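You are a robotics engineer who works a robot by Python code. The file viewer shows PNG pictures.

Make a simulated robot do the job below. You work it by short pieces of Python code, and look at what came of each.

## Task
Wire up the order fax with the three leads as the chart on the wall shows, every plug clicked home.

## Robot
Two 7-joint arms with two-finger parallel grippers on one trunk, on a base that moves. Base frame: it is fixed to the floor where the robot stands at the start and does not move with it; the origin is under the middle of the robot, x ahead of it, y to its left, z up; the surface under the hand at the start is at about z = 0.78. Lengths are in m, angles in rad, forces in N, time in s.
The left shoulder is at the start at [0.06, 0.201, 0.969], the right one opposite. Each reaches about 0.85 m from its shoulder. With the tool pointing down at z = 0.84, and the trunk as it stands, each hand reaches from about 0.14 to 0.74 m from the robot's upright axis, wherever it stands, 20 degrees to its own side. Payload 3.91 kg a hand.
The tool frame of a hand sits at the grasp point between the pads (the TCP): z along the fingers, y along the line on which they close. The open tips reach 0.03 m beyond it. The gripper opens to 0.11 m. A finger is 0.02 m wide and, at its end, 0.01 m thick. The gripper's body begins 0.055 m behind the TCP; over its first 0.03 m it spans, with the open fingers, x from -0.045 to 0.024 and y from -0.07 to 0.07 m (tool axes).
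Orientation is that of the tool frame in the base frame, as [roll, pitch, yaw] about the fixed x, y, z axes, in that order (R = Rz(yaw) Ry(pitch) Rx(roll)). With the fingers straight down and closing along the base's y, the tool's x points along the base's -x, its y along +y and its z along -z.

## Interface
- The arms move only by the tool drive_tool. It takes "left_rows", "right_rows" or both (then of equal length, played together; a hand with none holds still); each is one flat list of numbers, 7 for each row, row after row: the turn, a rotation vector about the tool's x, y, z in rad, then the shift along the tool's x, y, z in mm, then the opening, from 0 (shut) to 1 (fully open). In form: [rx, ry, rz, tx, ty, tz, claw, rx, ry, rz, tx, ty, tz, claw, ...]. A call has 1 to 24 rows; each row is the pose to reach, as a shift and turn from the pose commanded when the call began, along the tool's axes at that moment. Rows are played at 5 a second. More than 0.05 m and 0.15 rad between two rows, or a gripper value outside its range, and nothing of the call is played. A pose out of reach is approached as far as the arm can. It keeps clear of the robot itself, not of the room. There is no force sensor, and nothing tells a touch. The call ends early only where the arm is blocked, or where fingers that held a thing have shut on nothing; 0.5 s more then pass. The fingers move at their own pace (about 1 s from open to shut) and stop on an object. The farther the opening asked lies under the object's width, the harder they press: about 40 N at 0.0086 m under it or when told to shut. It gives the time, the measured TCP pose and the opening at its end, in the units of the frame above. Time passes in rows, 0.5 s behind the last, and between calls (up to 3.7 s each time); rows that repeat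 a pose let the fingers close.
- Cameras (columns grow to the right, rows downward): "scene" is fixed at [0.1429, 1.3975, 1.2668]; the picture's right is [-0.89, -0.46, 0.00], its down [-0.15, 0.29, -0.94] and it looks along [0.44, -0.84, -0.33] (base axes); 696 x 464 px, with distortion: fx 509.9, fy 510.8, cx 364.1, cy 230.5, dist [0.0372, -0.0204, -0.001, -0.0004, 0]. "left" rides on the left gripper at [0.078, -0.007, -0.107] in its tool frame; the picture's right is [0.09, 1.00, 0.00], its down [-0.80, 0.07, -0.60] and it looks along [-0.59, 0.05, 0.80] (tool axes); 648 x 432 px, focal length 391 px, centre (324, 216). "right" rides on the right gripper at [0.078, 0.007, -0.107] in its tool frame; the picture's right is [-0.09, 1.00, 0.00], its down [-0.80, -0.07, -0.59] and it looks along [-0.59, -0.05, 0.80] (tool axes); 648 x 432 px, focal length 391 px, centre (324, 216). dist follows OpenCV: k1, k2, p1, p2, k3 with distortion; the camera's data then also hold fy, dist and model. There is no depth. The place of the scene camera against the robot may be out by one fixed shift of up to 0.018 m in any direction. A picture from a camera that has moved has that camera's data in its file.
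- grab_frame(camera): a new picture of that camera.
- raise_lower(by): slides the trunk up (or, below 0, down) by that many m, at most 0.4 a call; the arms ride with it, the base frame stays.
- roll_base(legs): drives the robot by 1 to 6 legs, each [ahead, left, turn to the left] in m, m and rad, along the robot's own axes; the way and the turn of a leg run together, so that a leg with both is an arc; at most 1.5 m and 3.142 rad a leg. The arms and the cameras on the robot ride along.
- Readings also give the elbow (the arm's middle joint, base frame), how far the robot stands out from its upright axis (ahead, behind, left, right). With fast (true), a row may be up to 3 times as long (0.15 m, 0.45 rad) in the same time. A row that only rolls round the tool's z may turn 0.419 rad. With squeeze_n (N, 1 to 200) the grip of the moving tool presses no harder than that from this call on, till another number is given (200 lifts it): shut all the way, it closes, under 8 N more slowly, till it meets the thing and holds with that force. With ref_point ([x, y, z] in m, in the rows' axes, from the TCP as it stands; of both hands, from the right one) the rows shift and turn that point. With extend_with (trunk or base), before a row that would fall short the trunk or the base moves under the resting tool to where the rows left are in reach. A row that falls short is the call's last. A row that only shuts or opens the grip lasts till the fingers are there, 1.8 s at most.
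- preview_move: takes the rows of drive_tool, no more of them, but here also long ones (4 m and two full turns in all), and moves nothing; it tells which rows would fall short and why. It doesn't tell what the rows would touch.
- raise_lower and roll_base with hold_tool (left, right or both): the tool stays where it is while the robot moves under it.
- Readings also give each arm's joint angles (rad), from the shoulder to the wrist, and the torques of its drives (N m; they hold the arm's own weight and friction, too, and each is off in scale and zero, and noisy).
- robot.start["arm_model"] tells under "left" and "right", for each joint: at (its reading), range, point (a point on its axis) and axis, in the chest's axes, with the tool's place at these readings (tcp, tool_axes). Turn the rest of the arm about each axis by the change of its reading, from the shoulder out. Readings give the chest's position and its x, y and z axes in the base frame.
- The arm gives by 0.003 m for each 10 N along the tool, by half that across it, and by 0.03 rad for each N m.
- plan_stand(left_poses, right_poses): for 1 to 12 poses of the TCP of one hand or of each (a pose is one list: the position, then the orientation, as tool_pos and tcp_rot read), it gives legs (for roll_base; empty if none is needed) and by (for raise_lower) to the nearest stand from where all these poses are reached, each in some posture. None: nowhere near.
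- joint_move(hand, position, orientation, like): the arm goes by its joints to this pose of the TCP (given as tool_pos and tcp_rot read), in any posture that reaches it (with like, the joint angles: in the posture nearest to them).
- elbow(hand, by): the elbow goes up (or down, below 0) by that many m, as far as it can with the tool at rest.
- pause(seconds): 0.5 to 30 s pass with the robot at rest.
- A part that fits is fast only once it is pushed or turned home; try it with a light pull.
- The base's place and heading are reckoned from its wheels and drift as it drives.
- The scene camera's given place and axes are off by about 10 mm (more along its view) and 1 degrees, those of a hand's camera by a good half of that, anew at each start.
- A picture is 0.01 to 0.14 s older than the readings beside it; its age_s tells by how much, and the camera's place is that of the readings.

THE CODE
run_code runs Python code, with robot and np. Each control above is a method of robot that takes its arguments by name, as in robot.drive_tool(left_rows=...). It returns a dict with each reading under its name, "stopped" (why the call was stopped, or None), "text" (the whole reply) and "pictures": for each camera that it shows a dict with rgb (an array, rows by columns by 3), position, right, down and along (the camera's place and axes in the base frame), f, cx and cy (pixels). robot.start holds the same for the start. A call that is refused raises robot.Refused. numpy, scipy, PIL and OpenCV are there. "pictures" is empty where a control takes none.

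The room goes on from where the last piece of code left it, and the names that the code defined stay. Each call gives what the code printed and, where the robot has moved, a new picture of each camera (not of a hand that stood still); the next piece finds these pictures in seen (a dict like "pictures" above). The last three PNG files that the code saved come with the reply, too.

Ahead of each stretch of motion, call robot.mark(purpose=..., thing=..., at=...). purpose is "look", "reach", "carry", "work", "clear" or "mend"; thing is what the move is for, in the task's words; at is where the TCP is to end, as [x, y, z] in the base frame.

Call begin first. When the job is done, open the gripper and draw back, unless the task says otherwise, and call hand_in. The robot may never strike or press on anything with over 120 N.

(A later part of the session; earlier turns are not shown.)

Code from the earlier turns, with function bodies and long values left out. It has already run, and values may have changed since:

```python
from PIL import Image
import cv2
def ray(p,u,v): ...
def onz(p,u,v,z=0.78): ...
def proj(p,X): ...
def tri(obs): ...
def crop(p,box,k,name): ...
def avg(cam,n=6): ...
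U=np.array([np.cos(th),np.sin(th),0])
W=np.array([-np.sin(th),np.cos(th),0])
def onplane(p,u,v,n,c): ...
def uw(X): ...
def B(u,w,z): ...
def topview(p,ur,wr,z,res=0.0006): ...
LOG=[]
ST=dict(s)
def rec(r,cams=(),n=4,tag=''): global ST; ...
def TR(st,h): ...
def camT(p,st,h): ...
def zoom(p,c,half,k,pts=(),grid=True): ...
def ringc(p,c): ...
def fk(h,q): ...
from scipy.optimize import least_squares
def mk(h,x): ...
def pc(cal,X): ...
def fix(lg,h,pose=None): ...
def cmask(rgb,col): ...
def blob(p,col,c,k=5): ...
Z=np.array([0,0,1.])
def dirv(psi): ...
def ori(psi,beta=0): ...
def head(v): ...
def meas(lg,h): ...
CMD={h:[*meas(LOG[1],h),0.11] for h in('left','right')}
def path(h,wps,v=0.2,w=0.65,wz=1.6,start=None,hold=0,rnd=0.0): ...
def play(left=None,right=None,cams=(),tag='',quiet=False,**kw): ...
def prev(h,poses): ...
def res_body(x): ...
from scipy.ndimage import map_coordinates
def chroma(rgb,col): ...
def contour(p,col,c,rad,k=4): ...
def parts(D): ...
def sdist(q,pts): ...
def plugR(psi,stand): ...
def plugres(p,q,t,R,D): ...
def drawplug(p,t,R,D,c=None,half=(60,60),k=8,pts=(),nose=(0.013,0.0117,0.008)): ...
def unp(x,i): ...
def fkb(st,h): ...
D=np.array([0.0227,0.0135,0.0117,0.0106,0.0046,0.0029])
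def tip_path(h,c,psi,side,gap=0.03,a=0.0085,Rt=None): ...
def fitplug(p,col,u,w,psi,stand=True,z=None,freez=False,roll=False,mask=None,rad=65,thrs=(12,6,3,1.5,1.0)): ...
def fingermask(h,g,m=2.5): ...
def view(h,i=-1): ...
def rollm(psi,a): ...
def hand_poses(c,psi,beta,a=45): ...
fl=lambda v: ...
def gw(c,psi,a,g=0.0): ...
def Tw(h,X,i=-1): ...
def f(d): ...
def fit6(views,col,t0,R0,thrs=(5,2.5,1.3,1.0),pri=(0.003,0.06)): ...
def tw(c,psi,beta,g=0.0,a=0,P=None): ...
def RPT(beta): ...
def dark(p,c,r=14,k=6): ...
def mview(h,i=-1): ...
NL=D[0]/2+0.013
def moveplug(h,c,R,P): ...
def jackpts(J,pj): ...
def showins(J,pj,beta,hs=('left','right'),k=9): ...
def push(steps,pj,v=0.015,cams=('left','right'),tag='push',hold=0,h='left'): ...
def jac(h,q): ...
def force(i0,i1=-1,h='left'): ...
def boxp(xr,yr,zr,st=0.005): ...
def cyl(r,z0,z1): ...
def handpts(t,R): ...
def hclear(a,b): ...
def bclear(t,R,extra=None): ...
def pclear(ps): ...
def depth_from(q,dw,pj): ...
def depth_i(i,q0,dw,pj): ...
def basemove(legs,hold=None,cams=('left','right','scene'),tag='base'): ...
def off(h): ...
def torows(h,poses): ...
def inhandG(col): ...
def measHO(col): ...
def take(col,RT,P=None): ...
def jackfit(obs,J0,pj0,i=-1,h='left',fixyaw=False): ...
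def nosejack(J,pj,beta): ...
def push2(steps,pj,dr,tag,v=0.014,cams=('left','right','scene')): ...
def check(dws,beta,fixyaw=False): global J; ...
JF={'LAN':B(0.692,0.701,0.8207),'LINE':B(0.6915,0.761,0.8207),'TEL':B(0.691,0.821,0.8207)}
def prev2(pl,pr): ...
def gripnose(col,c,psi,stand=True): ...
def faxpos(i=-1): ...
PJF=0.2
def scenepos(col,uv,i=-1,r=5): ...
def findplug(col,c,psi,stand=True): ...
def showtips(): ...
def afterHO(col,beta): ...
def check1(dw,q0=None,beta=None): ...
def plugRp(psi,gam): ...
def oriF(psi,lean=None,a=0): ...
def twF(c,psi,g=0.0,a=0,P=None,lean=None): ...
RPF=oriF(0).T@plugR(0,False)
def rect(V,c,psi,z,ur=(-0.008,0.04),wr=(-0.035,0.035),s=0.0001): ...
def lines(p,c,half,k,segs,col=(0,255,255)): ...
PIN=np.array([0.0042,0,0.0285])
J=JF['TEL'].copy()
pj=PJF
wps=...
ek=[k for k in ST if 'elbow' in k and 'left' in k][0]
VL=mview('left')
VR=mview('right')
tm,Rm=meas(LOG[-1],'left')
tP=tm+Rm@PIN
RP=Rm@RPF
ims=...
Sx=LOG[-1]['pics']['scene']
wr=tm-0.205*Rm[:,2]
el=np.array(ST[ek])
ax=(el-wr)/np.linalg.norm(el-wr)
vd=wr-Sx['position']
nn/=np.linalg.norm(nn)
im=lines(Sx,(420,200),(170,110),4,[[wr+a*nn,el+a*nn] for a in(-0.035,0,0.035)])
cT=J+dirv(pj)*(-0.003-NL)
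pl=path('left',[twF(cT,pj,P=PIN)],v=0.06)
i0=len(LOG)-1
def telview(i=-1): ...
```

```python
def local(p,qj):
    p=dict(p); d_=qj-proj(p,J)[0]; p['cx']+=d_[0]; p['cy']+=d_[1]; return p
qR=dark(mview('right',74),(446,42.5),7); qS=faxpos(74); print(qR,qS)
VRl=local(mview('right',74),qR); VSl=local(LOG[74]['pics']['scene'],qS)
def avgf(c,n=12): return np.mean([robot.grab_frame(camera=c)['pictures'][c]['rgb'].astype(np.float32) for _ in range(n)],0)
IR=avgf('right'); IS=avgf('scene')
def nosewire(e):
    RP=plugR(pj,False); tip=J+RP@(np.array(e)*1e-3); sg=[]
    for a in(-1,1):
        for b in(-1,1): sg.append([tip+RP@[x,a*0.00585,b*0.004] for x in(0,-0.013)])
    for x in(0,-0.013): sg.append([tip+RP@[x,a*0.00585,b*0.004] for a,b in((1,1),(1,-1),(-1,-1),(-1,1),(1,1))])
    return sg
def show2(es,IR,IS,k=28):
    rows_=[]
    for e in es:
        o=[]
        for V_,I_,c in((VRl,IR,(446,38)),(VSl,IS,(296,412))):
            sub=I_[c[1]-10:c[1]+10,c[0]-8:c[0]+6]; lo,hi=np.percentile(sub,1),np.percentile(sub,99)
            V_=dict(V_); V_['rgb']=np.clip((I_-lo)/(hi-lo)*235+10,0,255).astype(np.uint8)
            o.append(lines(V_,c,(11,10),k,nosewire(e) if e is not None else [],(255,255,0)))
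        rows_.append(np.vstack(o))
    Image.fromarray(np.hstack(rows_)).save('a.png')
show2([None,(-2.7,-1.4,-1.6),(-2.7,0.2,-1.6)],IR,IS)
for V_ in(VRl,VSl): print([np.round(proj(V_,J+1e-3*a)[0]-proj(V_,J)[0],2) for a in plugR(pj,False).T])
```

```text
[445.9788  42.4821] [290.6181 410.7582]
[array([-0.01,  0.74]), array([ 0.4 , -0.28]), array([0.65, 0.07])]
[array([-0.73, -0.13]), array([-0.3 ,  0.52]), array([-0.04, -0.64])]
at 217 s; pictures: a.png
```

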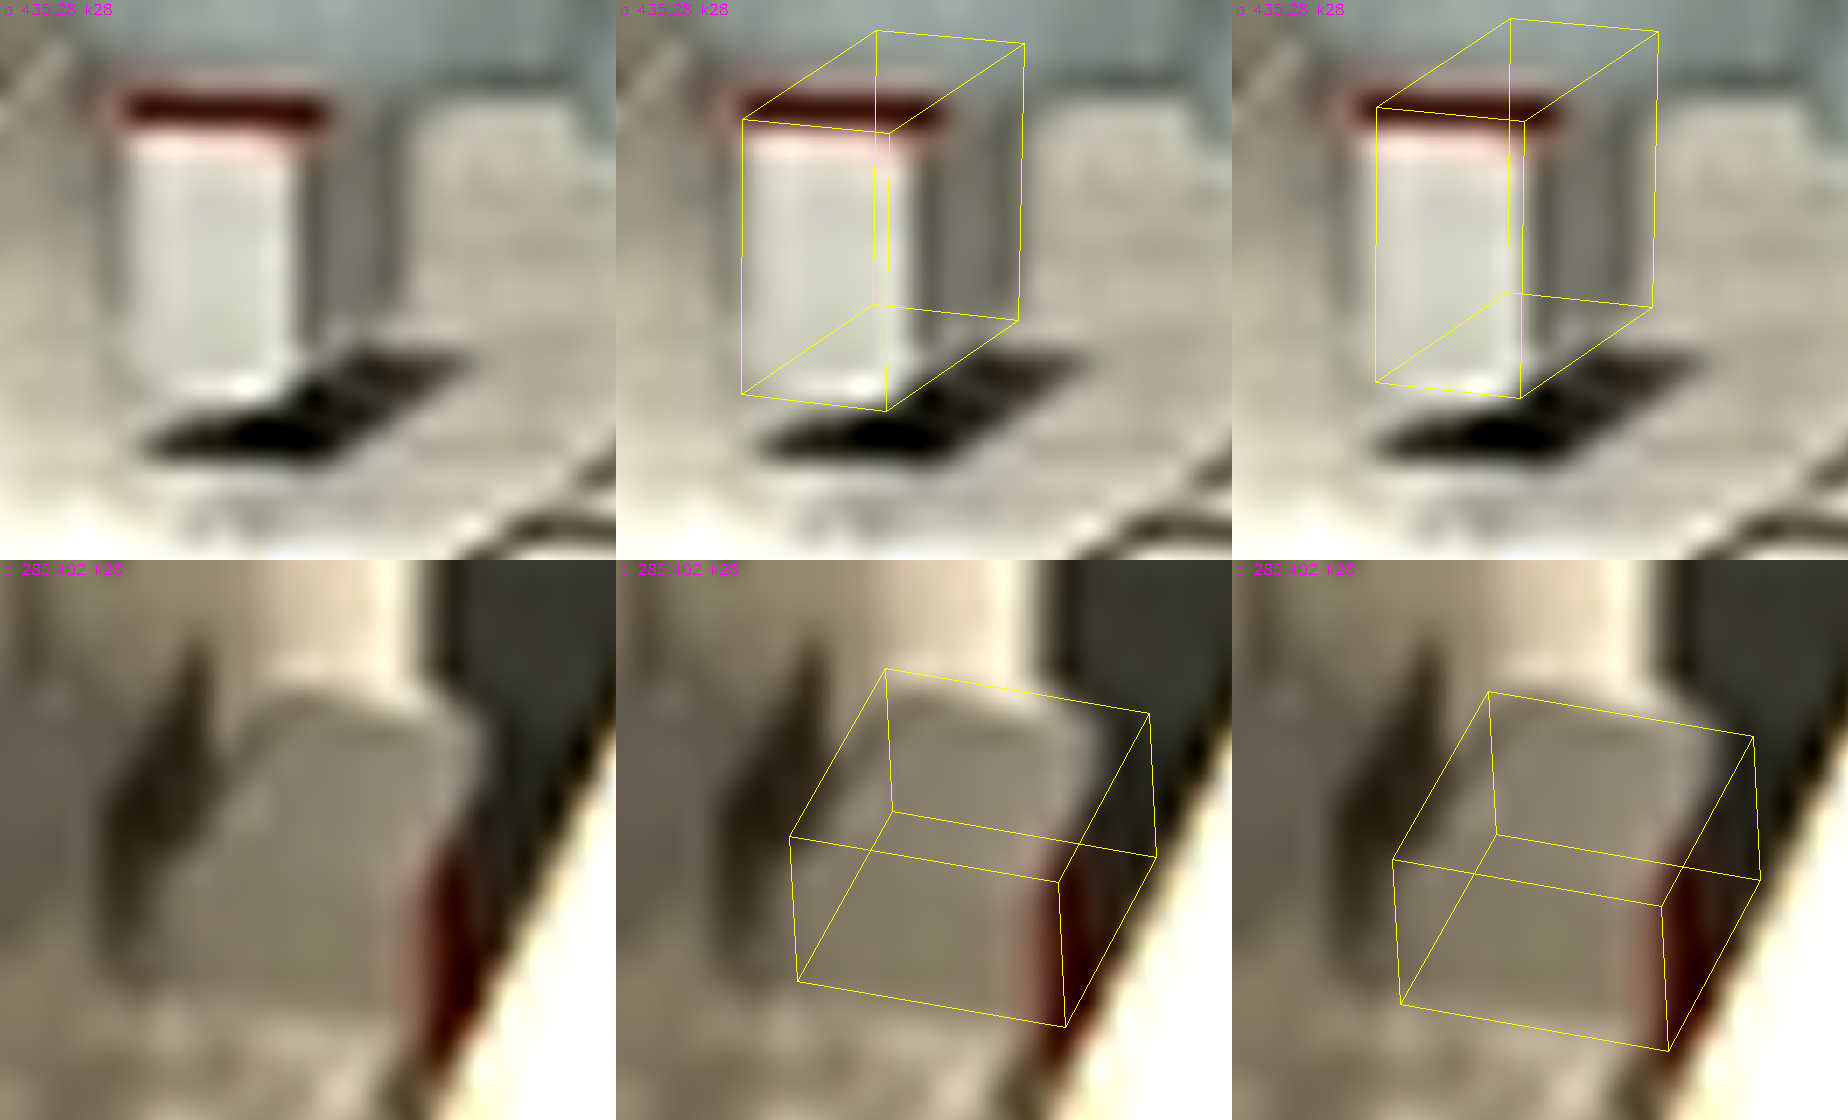

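```python
robot.mark(purpose='work',thing='red plug into fax TEL',at=fl(CMD['left'][0]+dirv(pj)*0.015))
r=push2([(0.7,0.9,1.8),(9.5,0,0)],pj,None,'tel2',v=0.010)
force(i0); print(1000*uw(off('left'))); telview()
IR2=avgf('right',8); IS2=avgf('scene',8)
Image.open('a.png').save('b.png'); show2([None,(7.3,0,0)],IR2,IS2)
```

```text
76 tel2 left uwz [0.67   0.8242 0.8506] err mm [-0.8  0.  -0.3] rot [-0.0075 -0.0042  0.0049] gap 0.0127 q [0.204, 0.998, -0.848, 0.74, 0.436, 1.353, 2.443] tq [-8.33, -21.74, -1.38, -7.92, 0.35, -0.83, 0.03] chest [0.0112, 0.3291, 0.9683]
force by hand (u,w,z) N [3.  1.2 1.1]
[ 0.8221 -0.0049  0.3233]
nose-jack [6.3 0.6 1.4]
at 219 s; pictures: scene, left, b.png, a.png
```

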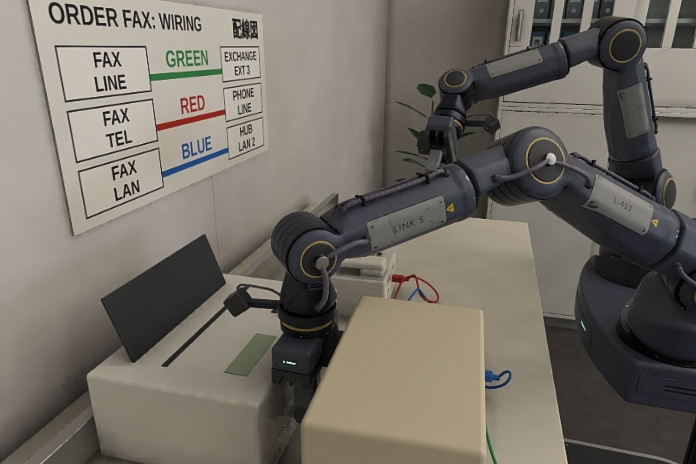

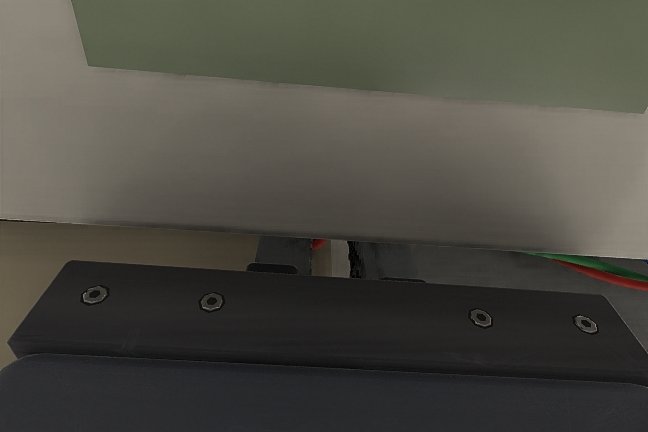

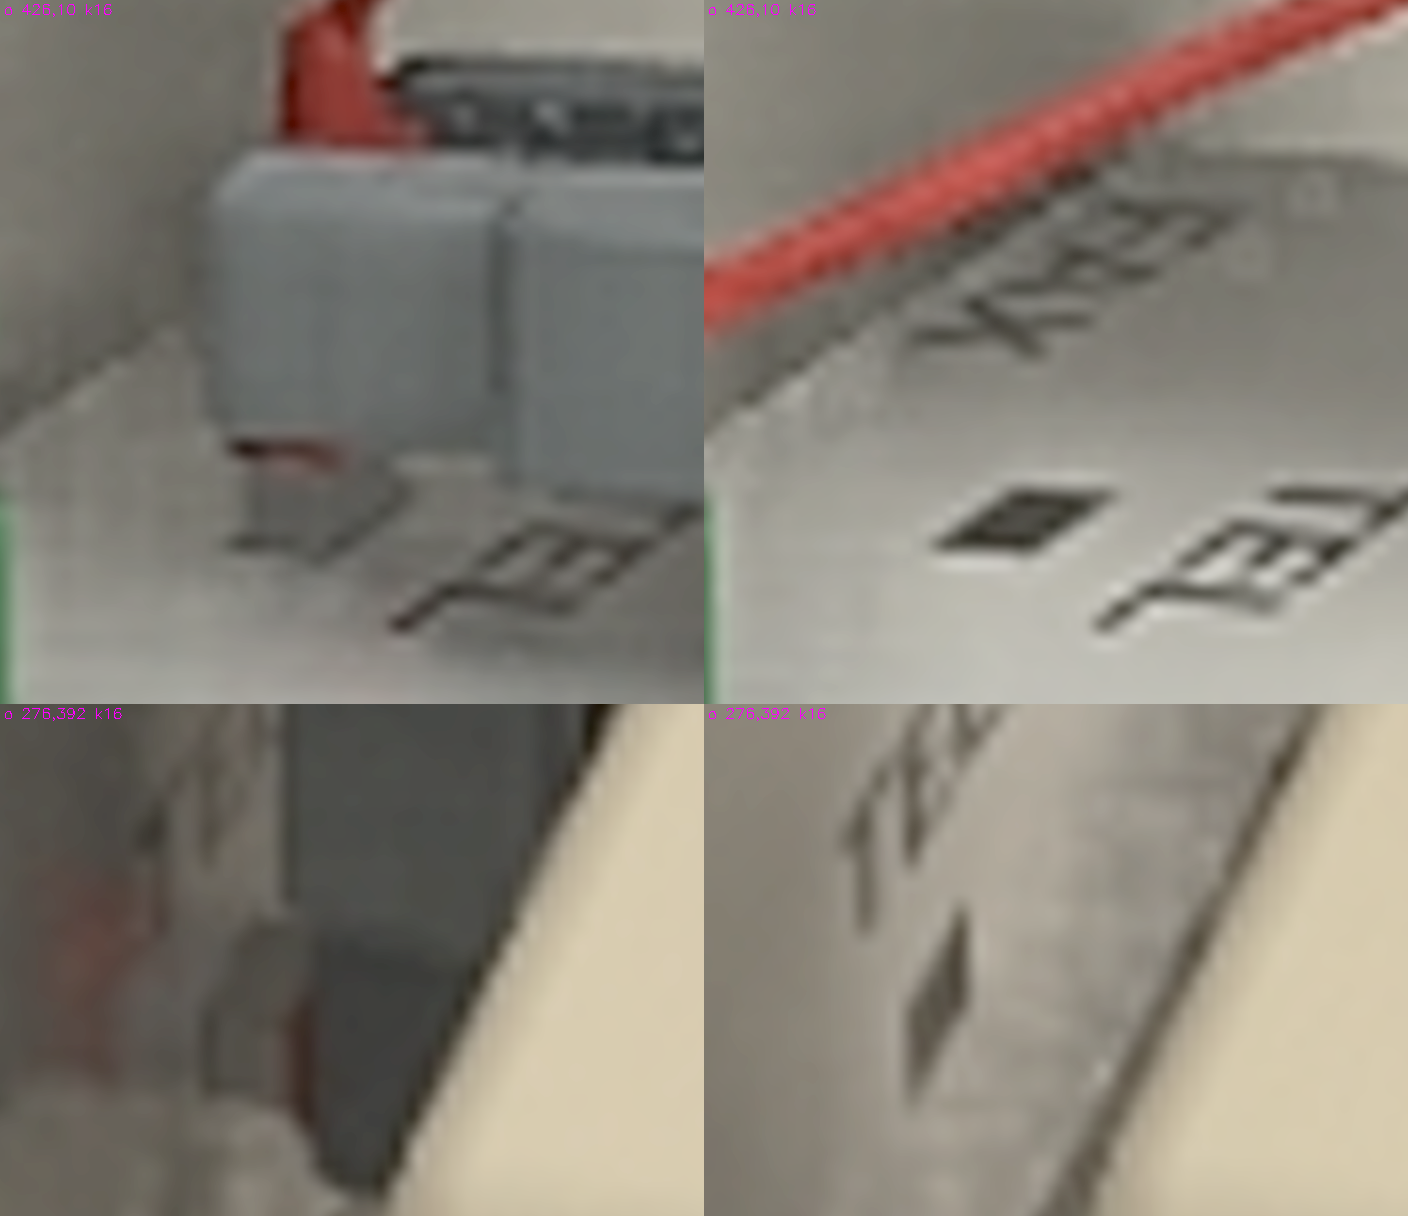

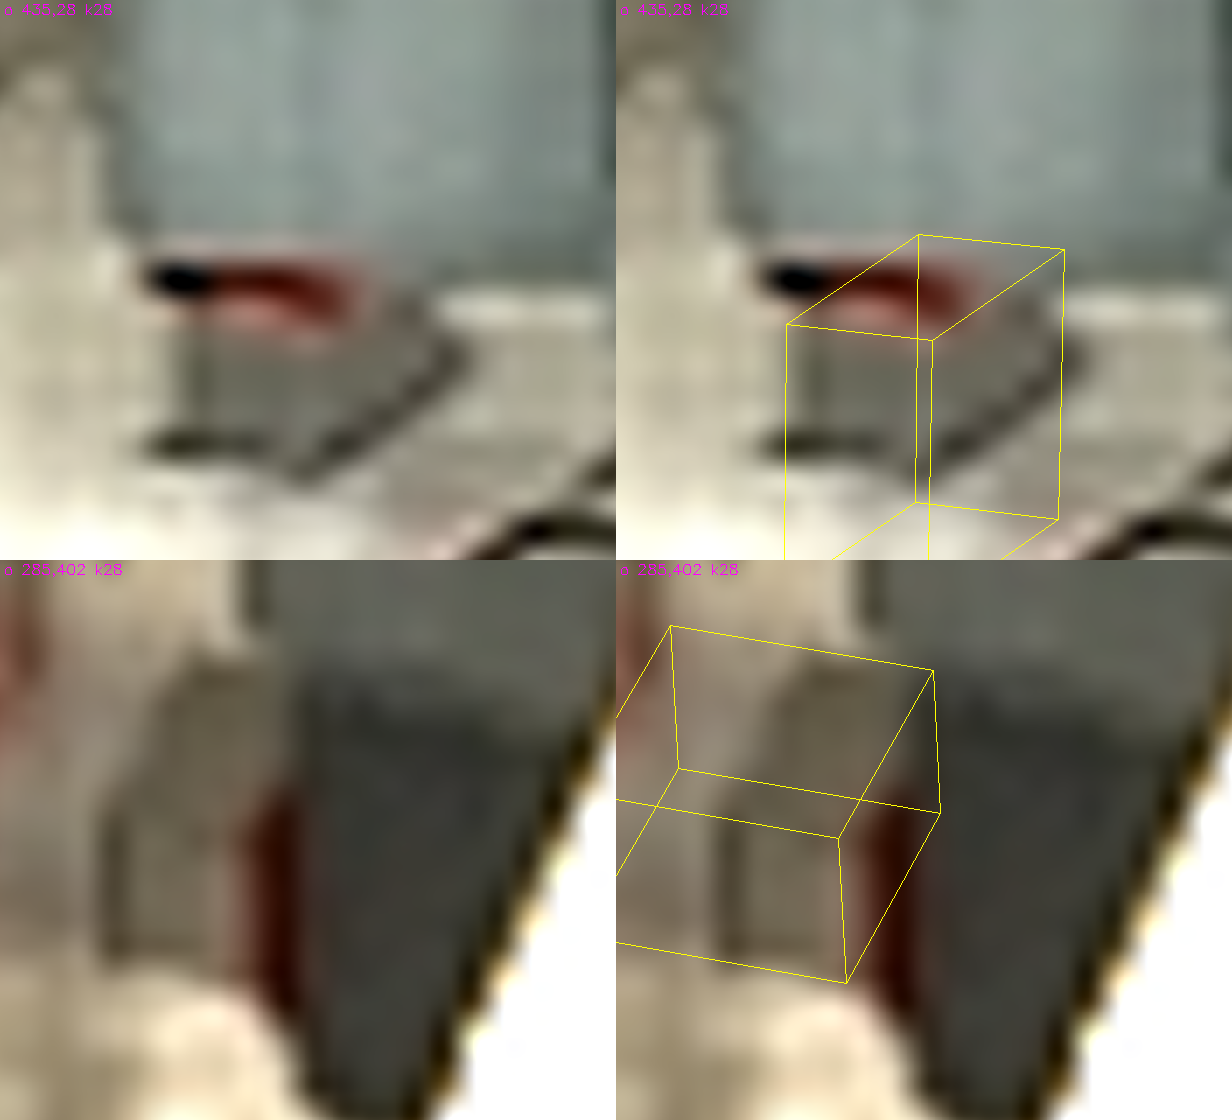

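```python
r=push2([(11.5,0,0)],pj,None,'tel3',v=0.010)
force(i0); print(1000*uw(off('left'))); telview()
def fingershift(i,ref=75):
    a=LOG[ref]['pics']['right']['rgb'].astype(np.float32).mean(2); b=LOG[i]['pics']['right']['rgb'].astype(np.float32).mean(2)
    yy,xx=np.mgrid[4:22,452:490].astype(float)
    def f(d): 
        v=map_coordinates(b,[yy+d[1],xx+d[0]],order=3); t=a[4:22,452:490]; return ((v-v.mean())/v.std()-(t-t.mean())/t.std()).ravel()
    so=min([least_squares(f,[1.5,d0]) for d0 in(4,7,9,11,13)],key=lambda s:s.cost); return so.x,so.cost
for i in(76,-1): print(fingershift(i))
def faxedge(i):
    V=mview('left',i); g=V['rgb'].astype(np.float32); ch=g[...,1]-g[...,0]
    pr_=ch[5:200,300:340].mean(1); k=np.argmin(np.gradient(cv2.GaussianBlur(pr_[:,None],(0,0),1.5)[:,0])); return k+5
print([faxedge(i) for i in(75,76,-1)])
```

```text
77 tel3 left uwz [0.6773 0.8235 0.8511] err mm [-5.  -0.8  0.2] rot [-0.0087 -0.018   0.0031] gap 0.0127 q [0.23, 1.035, -0.843, 0.651, 0.438, 1.407, 2.471] tq [-11.42, -21.92, -0.29, -10.88, 1.58, -2.67, 0.07] chest [0.0103, 0.3285, 0.9683]
force by hand (u,w,z) N [12.6  1.9  1.5]
[ 5.0329  0.8047 -0.2097]
nose-jack [13.1 -0.2  1.5]
(array([1.3864, 7.0237]), np.float32(35.644356))
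(array([ 1.3606, 13.577 ]), np.float32(81.35829))
[np.int64(28), np.int64(86), np.int64(134)]
at 220 s; pictures: scene, left, a.png
```

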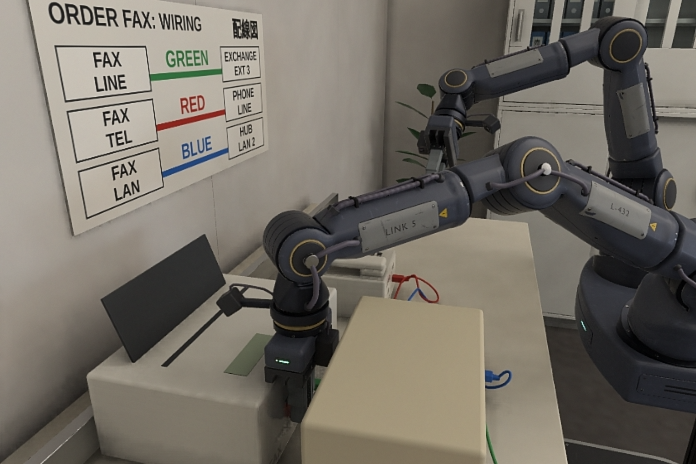

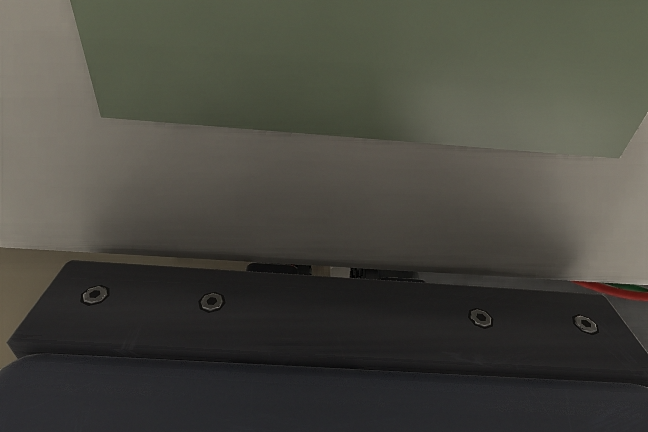

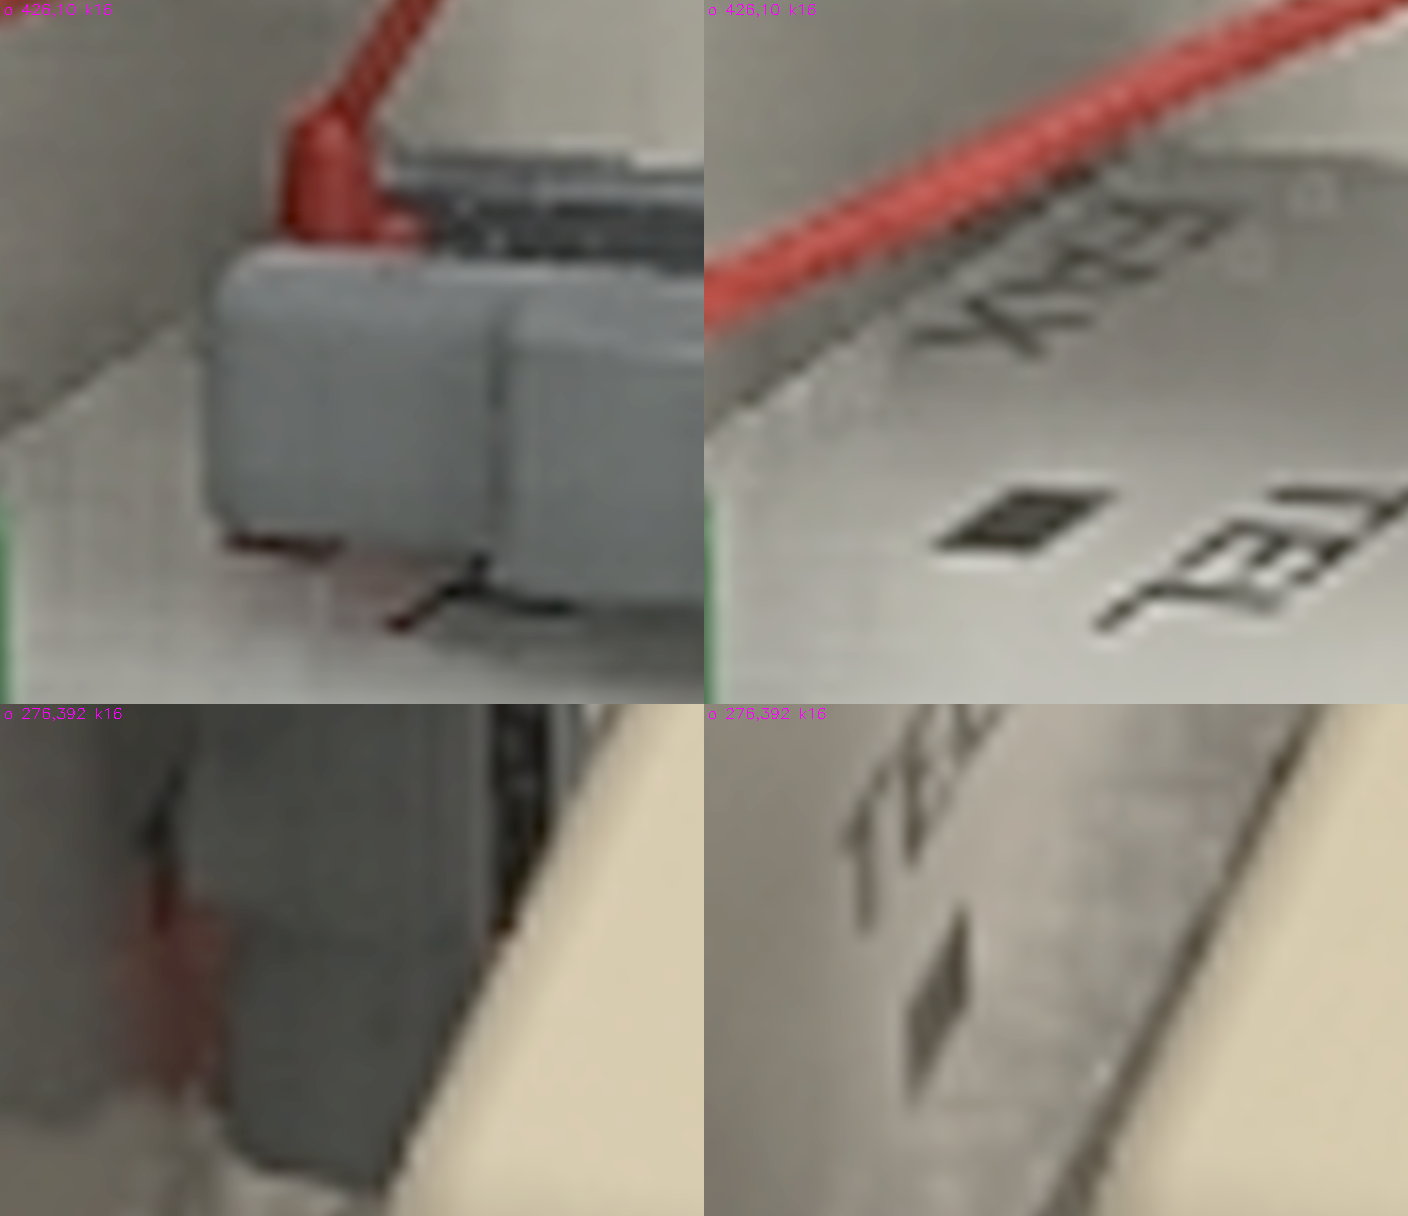

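```python
r=push2([(2.0,0,0)],pj,None,'tel4',v=0.008); force(i0); print(1000*uw(off('left'))); telview(); iA=len(LOG)-1
back=1000*off('left')@dirv(pj)+4.0
robot.mark(purpose='work',thing='red plug in fax TEL: light pull',at=fl(CMD['left'][0]-dirv(pj)*back*1e-3))
r=push2([(-back,0,0)],pj,None,'tel5',v=0.012); force(i0); print(1000*uw(off('left'))); telview()
print([faxedge(i) for i in(77,iA,-1)])
im=np.vstack([np.hstack([zoom(LOG[i]['pics'][c_],c,(18,20),14) for i in(77,iA,-1)]) for c_,c in(('right',(450,30)),('scene',(296,410)))])
Image.fromarray(np.clip(300*(im/255.)**0.7,0,255).astype(np.uint8)).save('a.png')
```

```text
78 tel4 left uwz [0.6775 0.8245 0.8499] err mm [-6.8  0.2 -1. ] rot [-0.0094 -0.0221  0.0023] gap 0.0127 q [0.236, 1.04, -0.841, 0.635, 0.438, 1.417, 2.475] tq [-12.25, -22.06, 0.04, -11.85, 2.03, -3.23, 0.04] chest [0.01, 0.3284, 0.9683]
force by hand (u,w,z) N [15.7  1.9  1.7]
[ 6.8346 -0.1997  0.9776]
nose-jack [13.2  0.8  0.2]
79 tel5 left uwz [0.6764 0.8235 0.8499] err mm [ 2.9 -0.7 -1. ] rot [-0.0032  0.0079  0.0029] gap 0.0127 q [0.206, 1.004, -0.845, 0.724, 0.438, 1.347, 2.454] tq [-7.28, -23.31, -1.92, -4.89, -0.61, 0.95, -0.07] chest [0.0115, 0.3293, 0.9685]
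force by hand (u,w,z) N [-5.7 -0.8  2.6]
[-2.9351  0.7164  1.0475]
nose-jack [13. -0.  1.]
[np.int64(134), np.int64(137), np.int64(123)]
at 223 s; pictures: scene, a.png
```

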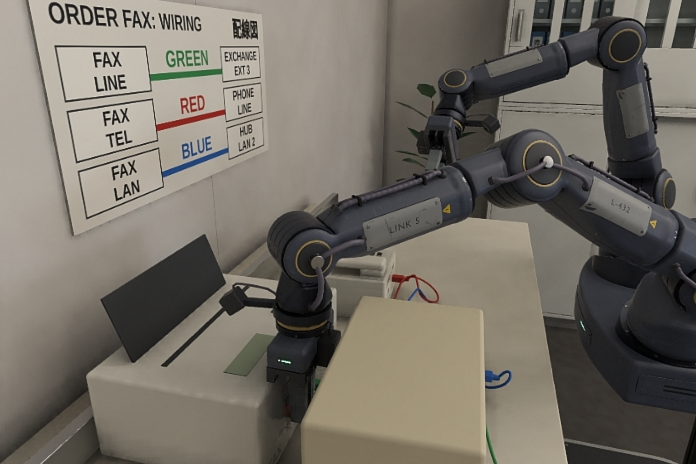

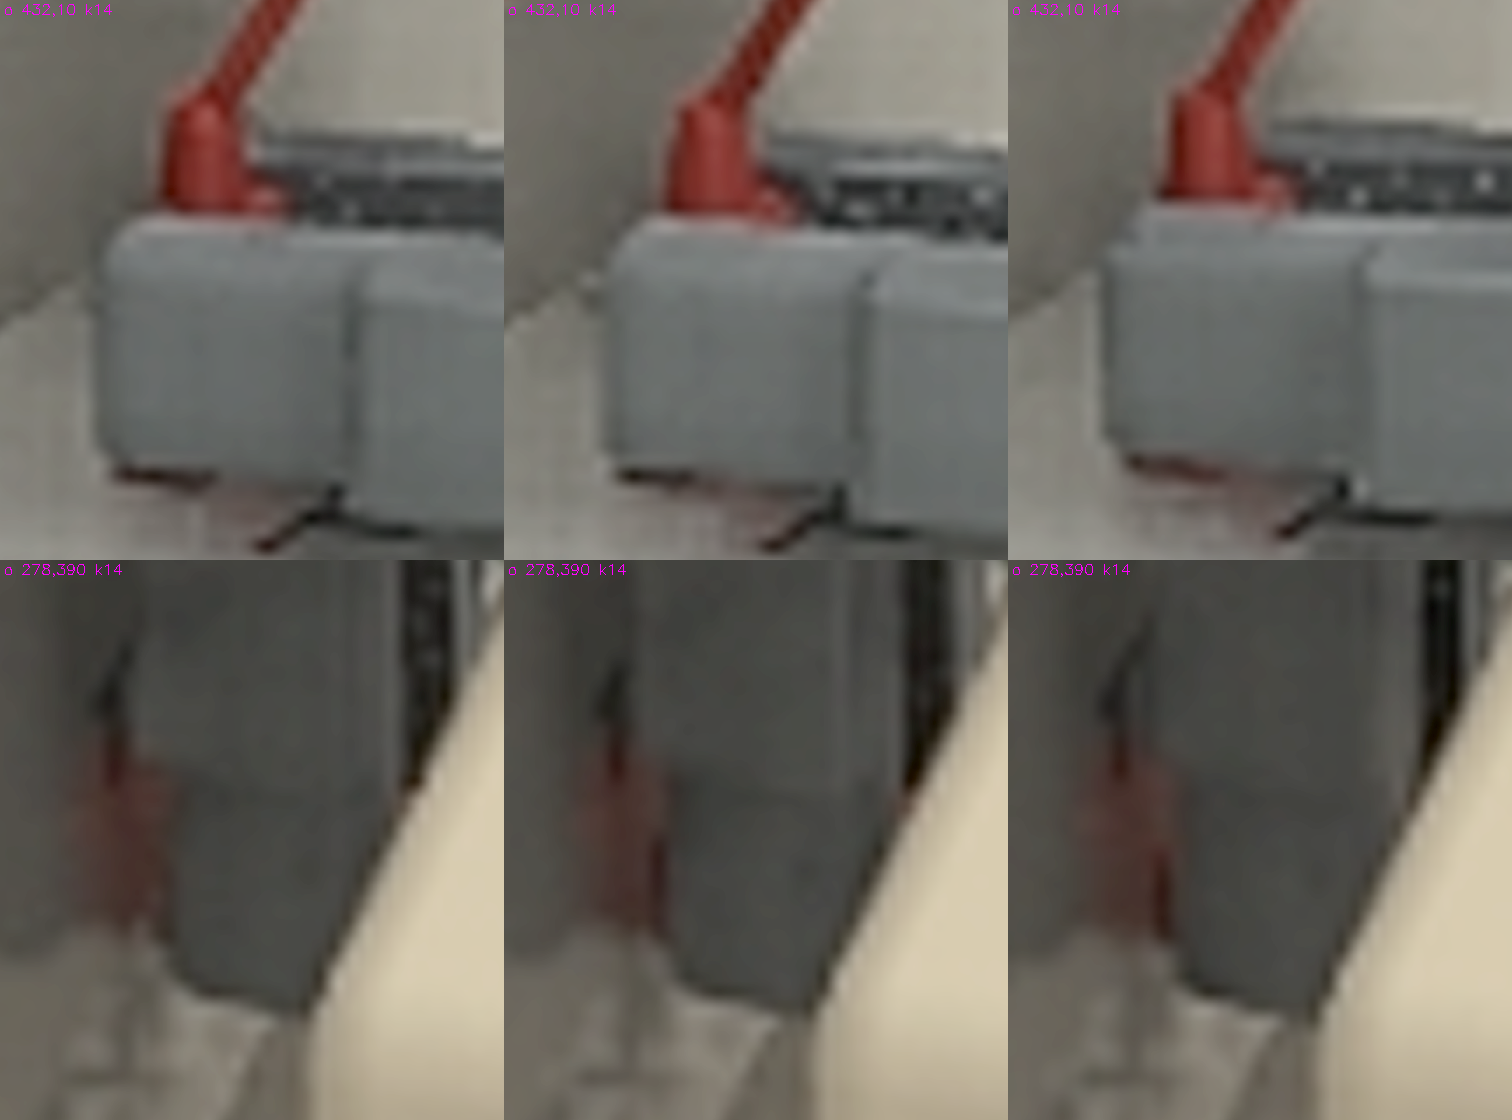

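```python
p,R,g=CMD['left']; p1=p+dirv(pj)*0.001
plA=[(p1,R,0.028)]*4
plB=path('left',[(p1+0.105*Z,R,0.028,0.10),(B(0.668,0.70,0.985),R,0.04),(B(0.56,0.60,1.05),R,0.07)],start=plA[-1],v=0.16)
q,RG_,gr=CMD['right']
prB=path('right',[(q-0.05*RG_[:,2]-0.05*U-0.02*W,RG_,0.07)],v=0.08)
prB=[tuple(CMD['right'])]*(len(plA)+5)+prB
assert prev2(plA+plB,prB)
print([(bclear(*q_[:2])['exch'],bclear(*q_[:2])['fax']) for q_ in plB])
assert min(bclear(*q_[:2])['exch'] for q_ in plB)>0.012
robot.mark(purpose='clear',thing='red plug in fax TEL',at=fl(plB[-1][0]))
play(left=plA,tag='open'); assert ST['left_finger_gap']>0.022
play(left=plB,right=prB[len(plA):],cams=('left','right','scene'),tag='end')
VR=mview('right')
Image.fromarray(zoom(VR,proj(VR,JF['LINE'])[0],(70,45),10)).save('a.png')
Image.fromarray(zoom(LOG[-1]['pics']['scene'],(400,350),(140,110),5)).save('b.png')
Image.fromarray(np.hstack([LOG[0]['pics']['scene']['rgb'] if 'scene' in LOG[0]['pics'] else robot.start['pictures']['scene']['rgb'],LOG[-1]['pics']['scene']['rgb']])).save('c.png')
```

```text
n 21 hands 0.177 L {'exch': 0.02, 'fax': 0.005} R {}
every row is in reach
[(0.02, 0.005), (0.02, 0.005), (0.02, 0.005), (0.02, 0.009), (0.021, 0.027), (0.022, 0.046), (0.029, 0.06), (0.035, 0.067), (0.047, 0.074), (0.057, 0.081), (0.075, 0.091), (0.092, 0.108), (0.114, 0.128), (0.137, 0.149), (0.16, 0.171), (0.176, 0.187), (0.181, 0.192)]
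80 open left uwz [0.6739 0.8229 0.8507] err mm [-0.6 -1.3 -0.2] rot [-0.0057 -0.003   0.0031] gap 0.0277 q [0.209, 1.007, -0.845, 0.717, 0.436, 1.36, 2.454] tq [-7.95, -21.78, -1.35, -6.89, 0.07, 0.02, -0.03] chest [0.0104, 0.33, 0.9667]
81 end left uwz [0.5594 0.6002 1.0518] err mm [-0.6  0.2  1.8] rot [-0.0046  0.0068  0.0018] gap 0.0687 q [-0.808, 0.461, -1.159, 1.374, 0.096, 1.438, 2.871] tq [-4.45, -6.47, -0.41, -7.54, 0.14, -0.01, -0.07] chest [0.0099, 0.3276, 0.9685]
81 end right uwz [0.5194 0.3419 1.0755] err mm [1.8 1.  1.1] rot [ 0.0011 -0.0014  0.0054] gap 0.0687 q [-1.093, 0.415, -0.853, 1.641, 0.787, 1.108, 0.099] tq [-4.14, -8.28, 0.59, -8.11, 0.58, -0.12, 0.01] chest [0.0099, 0.3276, 0.9685]
at 228 s; pictures: scene, right, left, a.png, b.png, c.png
```

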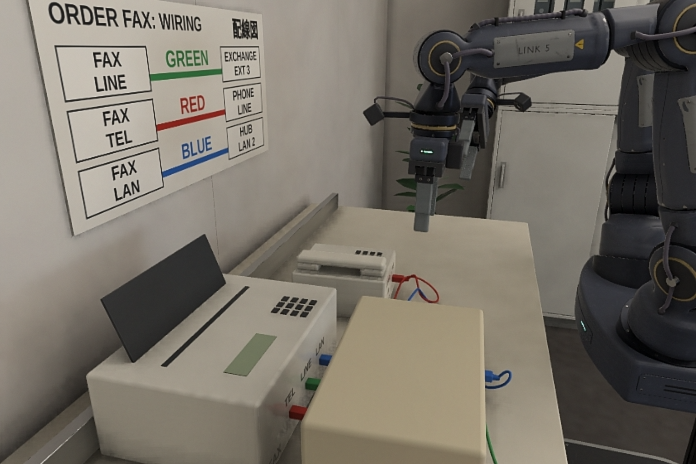

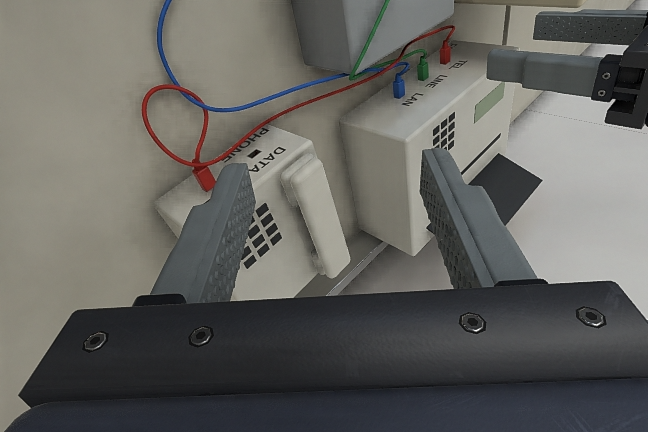

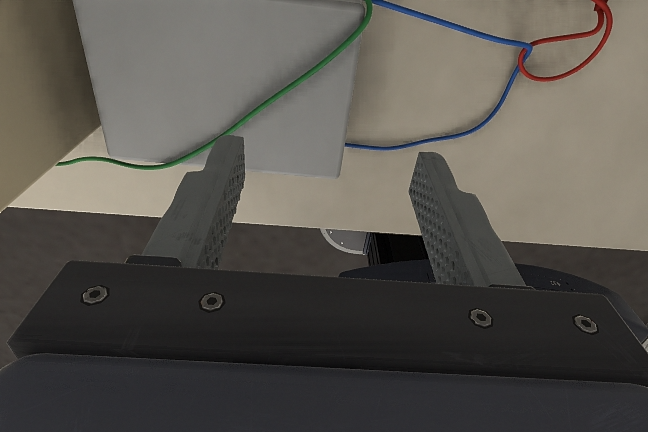

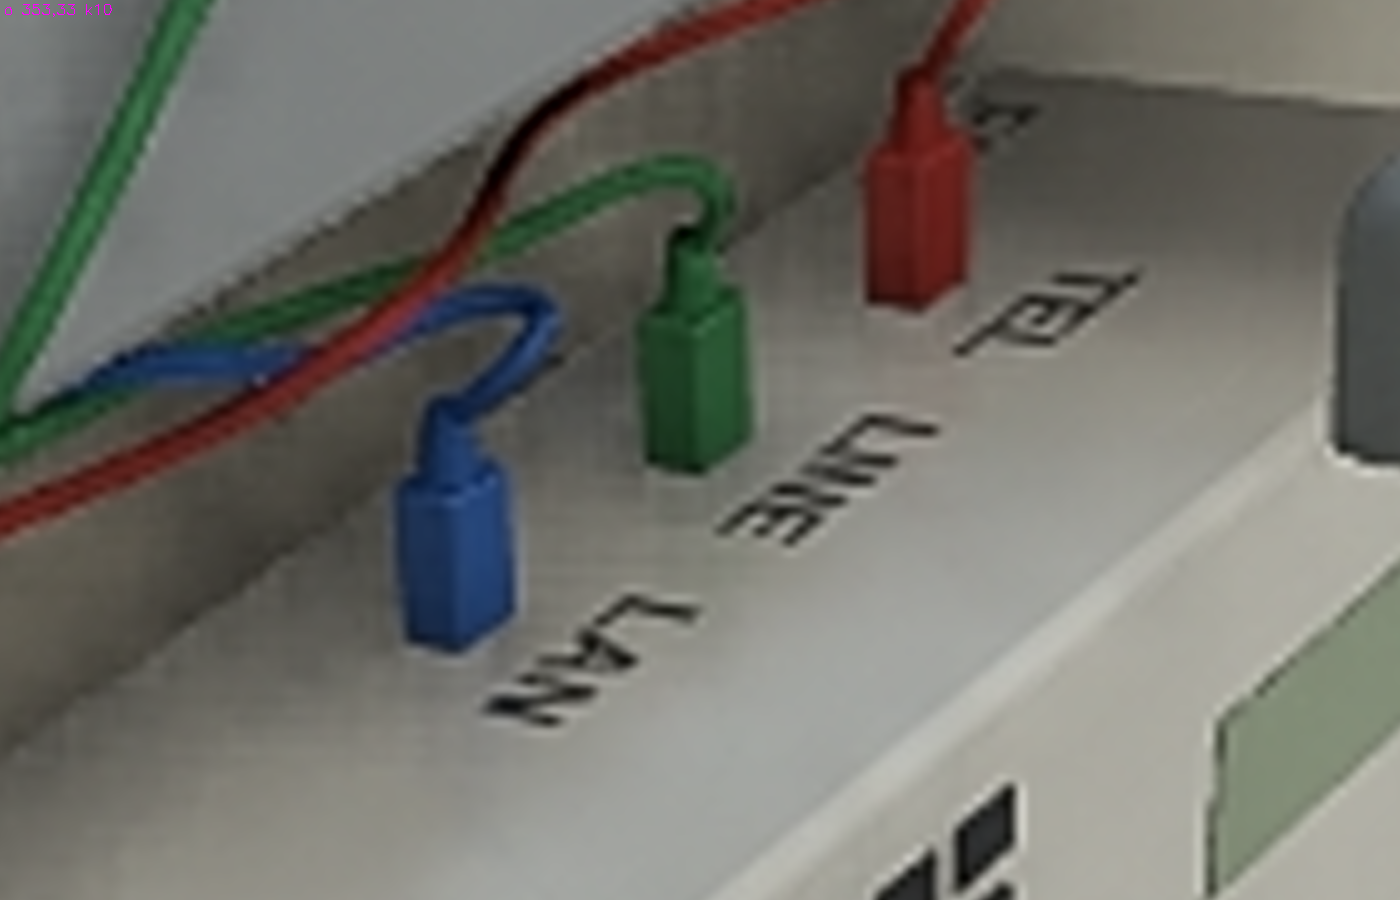

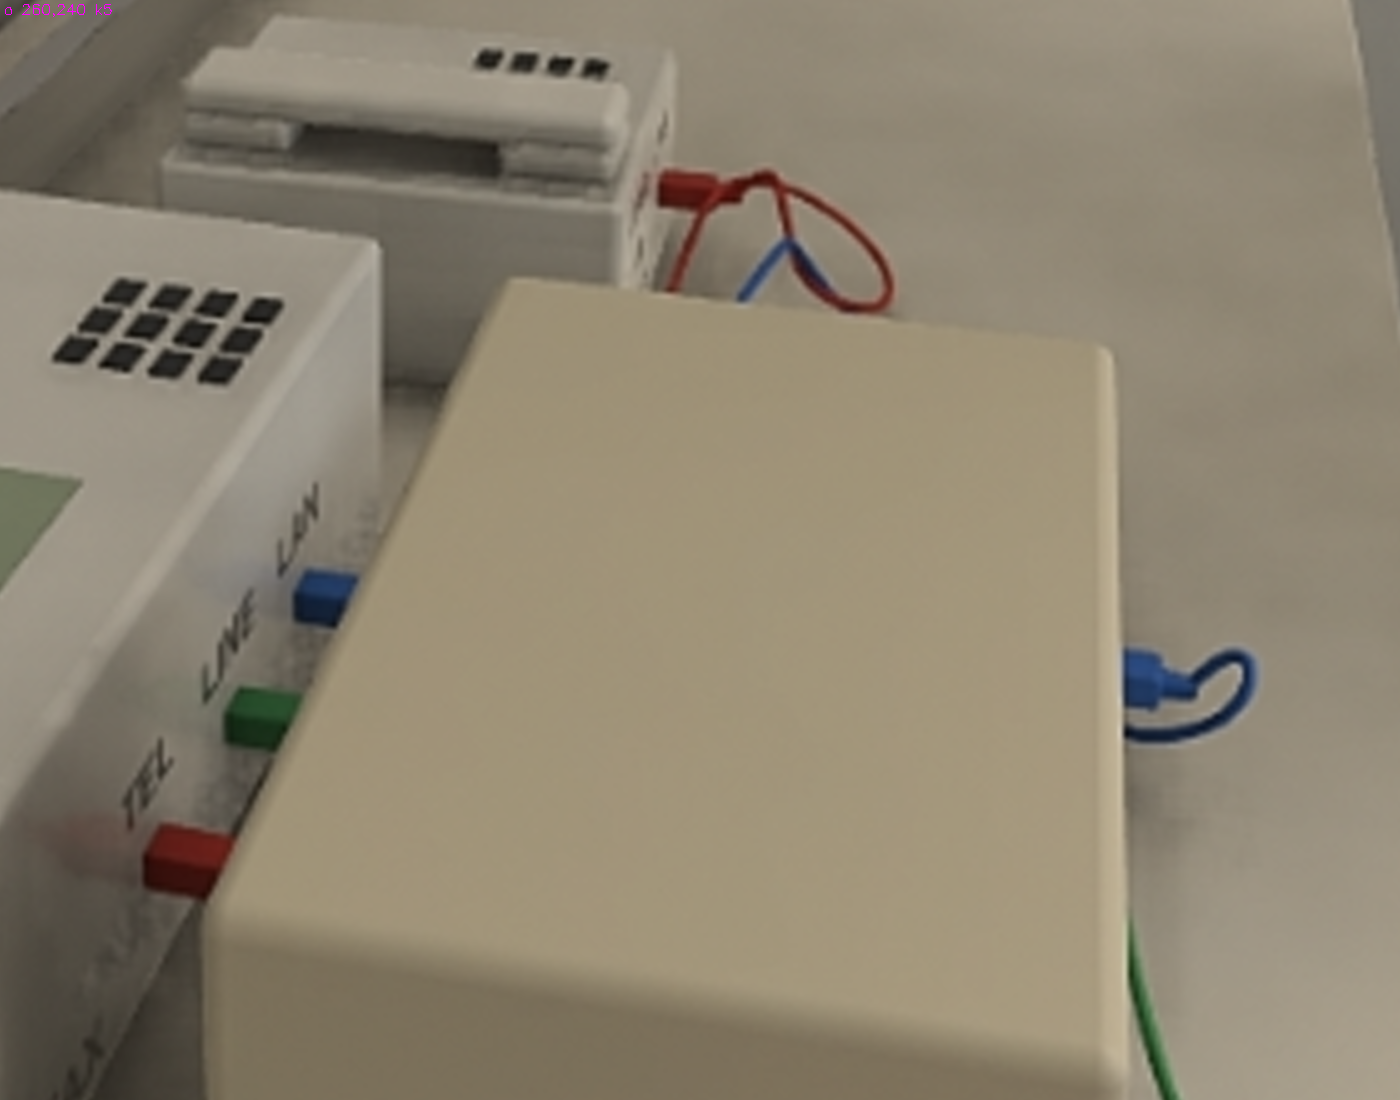

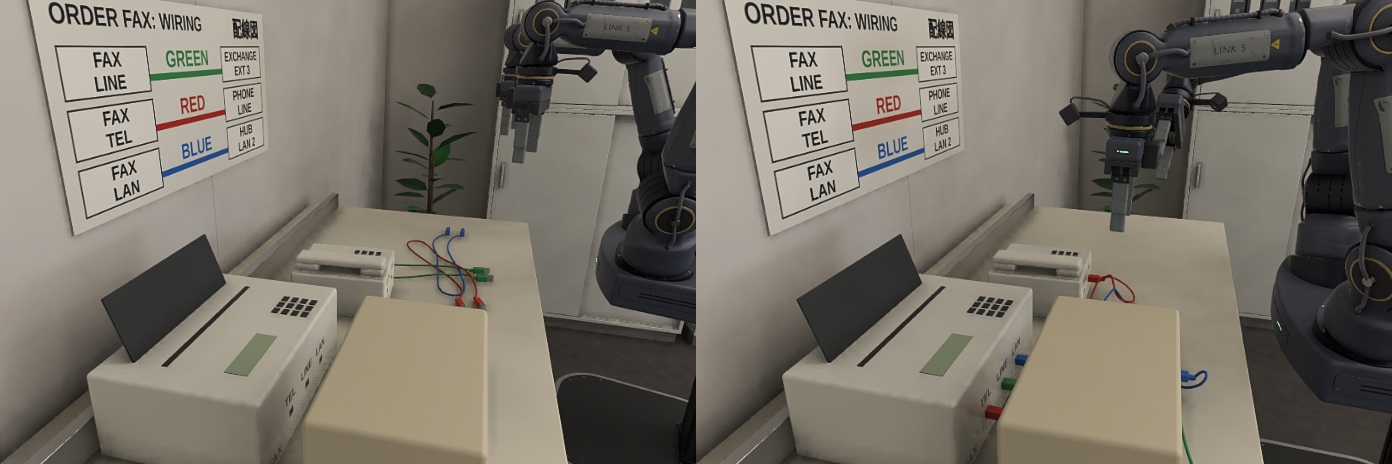

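```python
Image.fromarray(np.vstack([np.hstack([LOG[i]['pics']['left']['rgb'][::-1,::-1] for i in ii]) for ii in((63,64),(34,61))])).save('a.png')
```

```text
at 228 s; pictures: a.png
```

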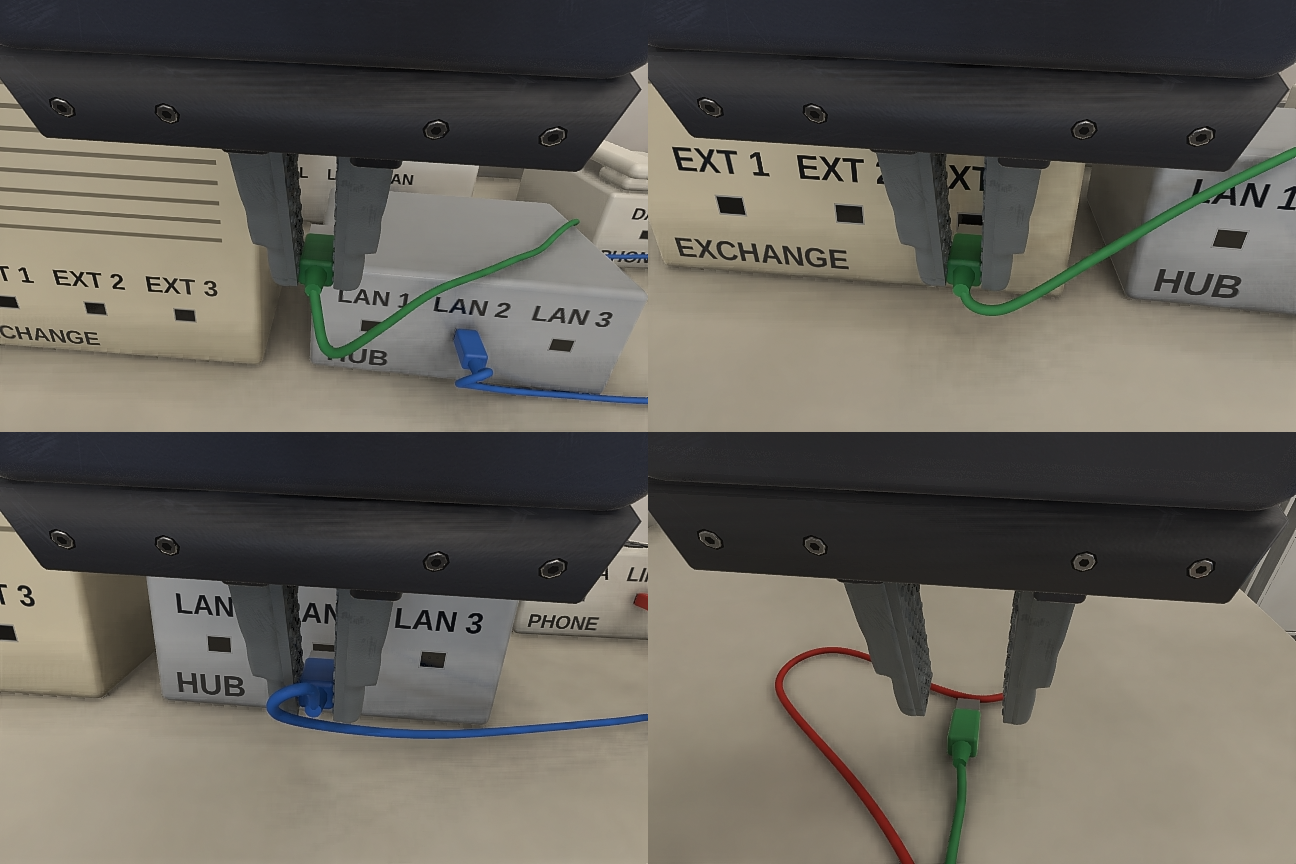

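Request:
hand_in()

```text
Handed in.
```

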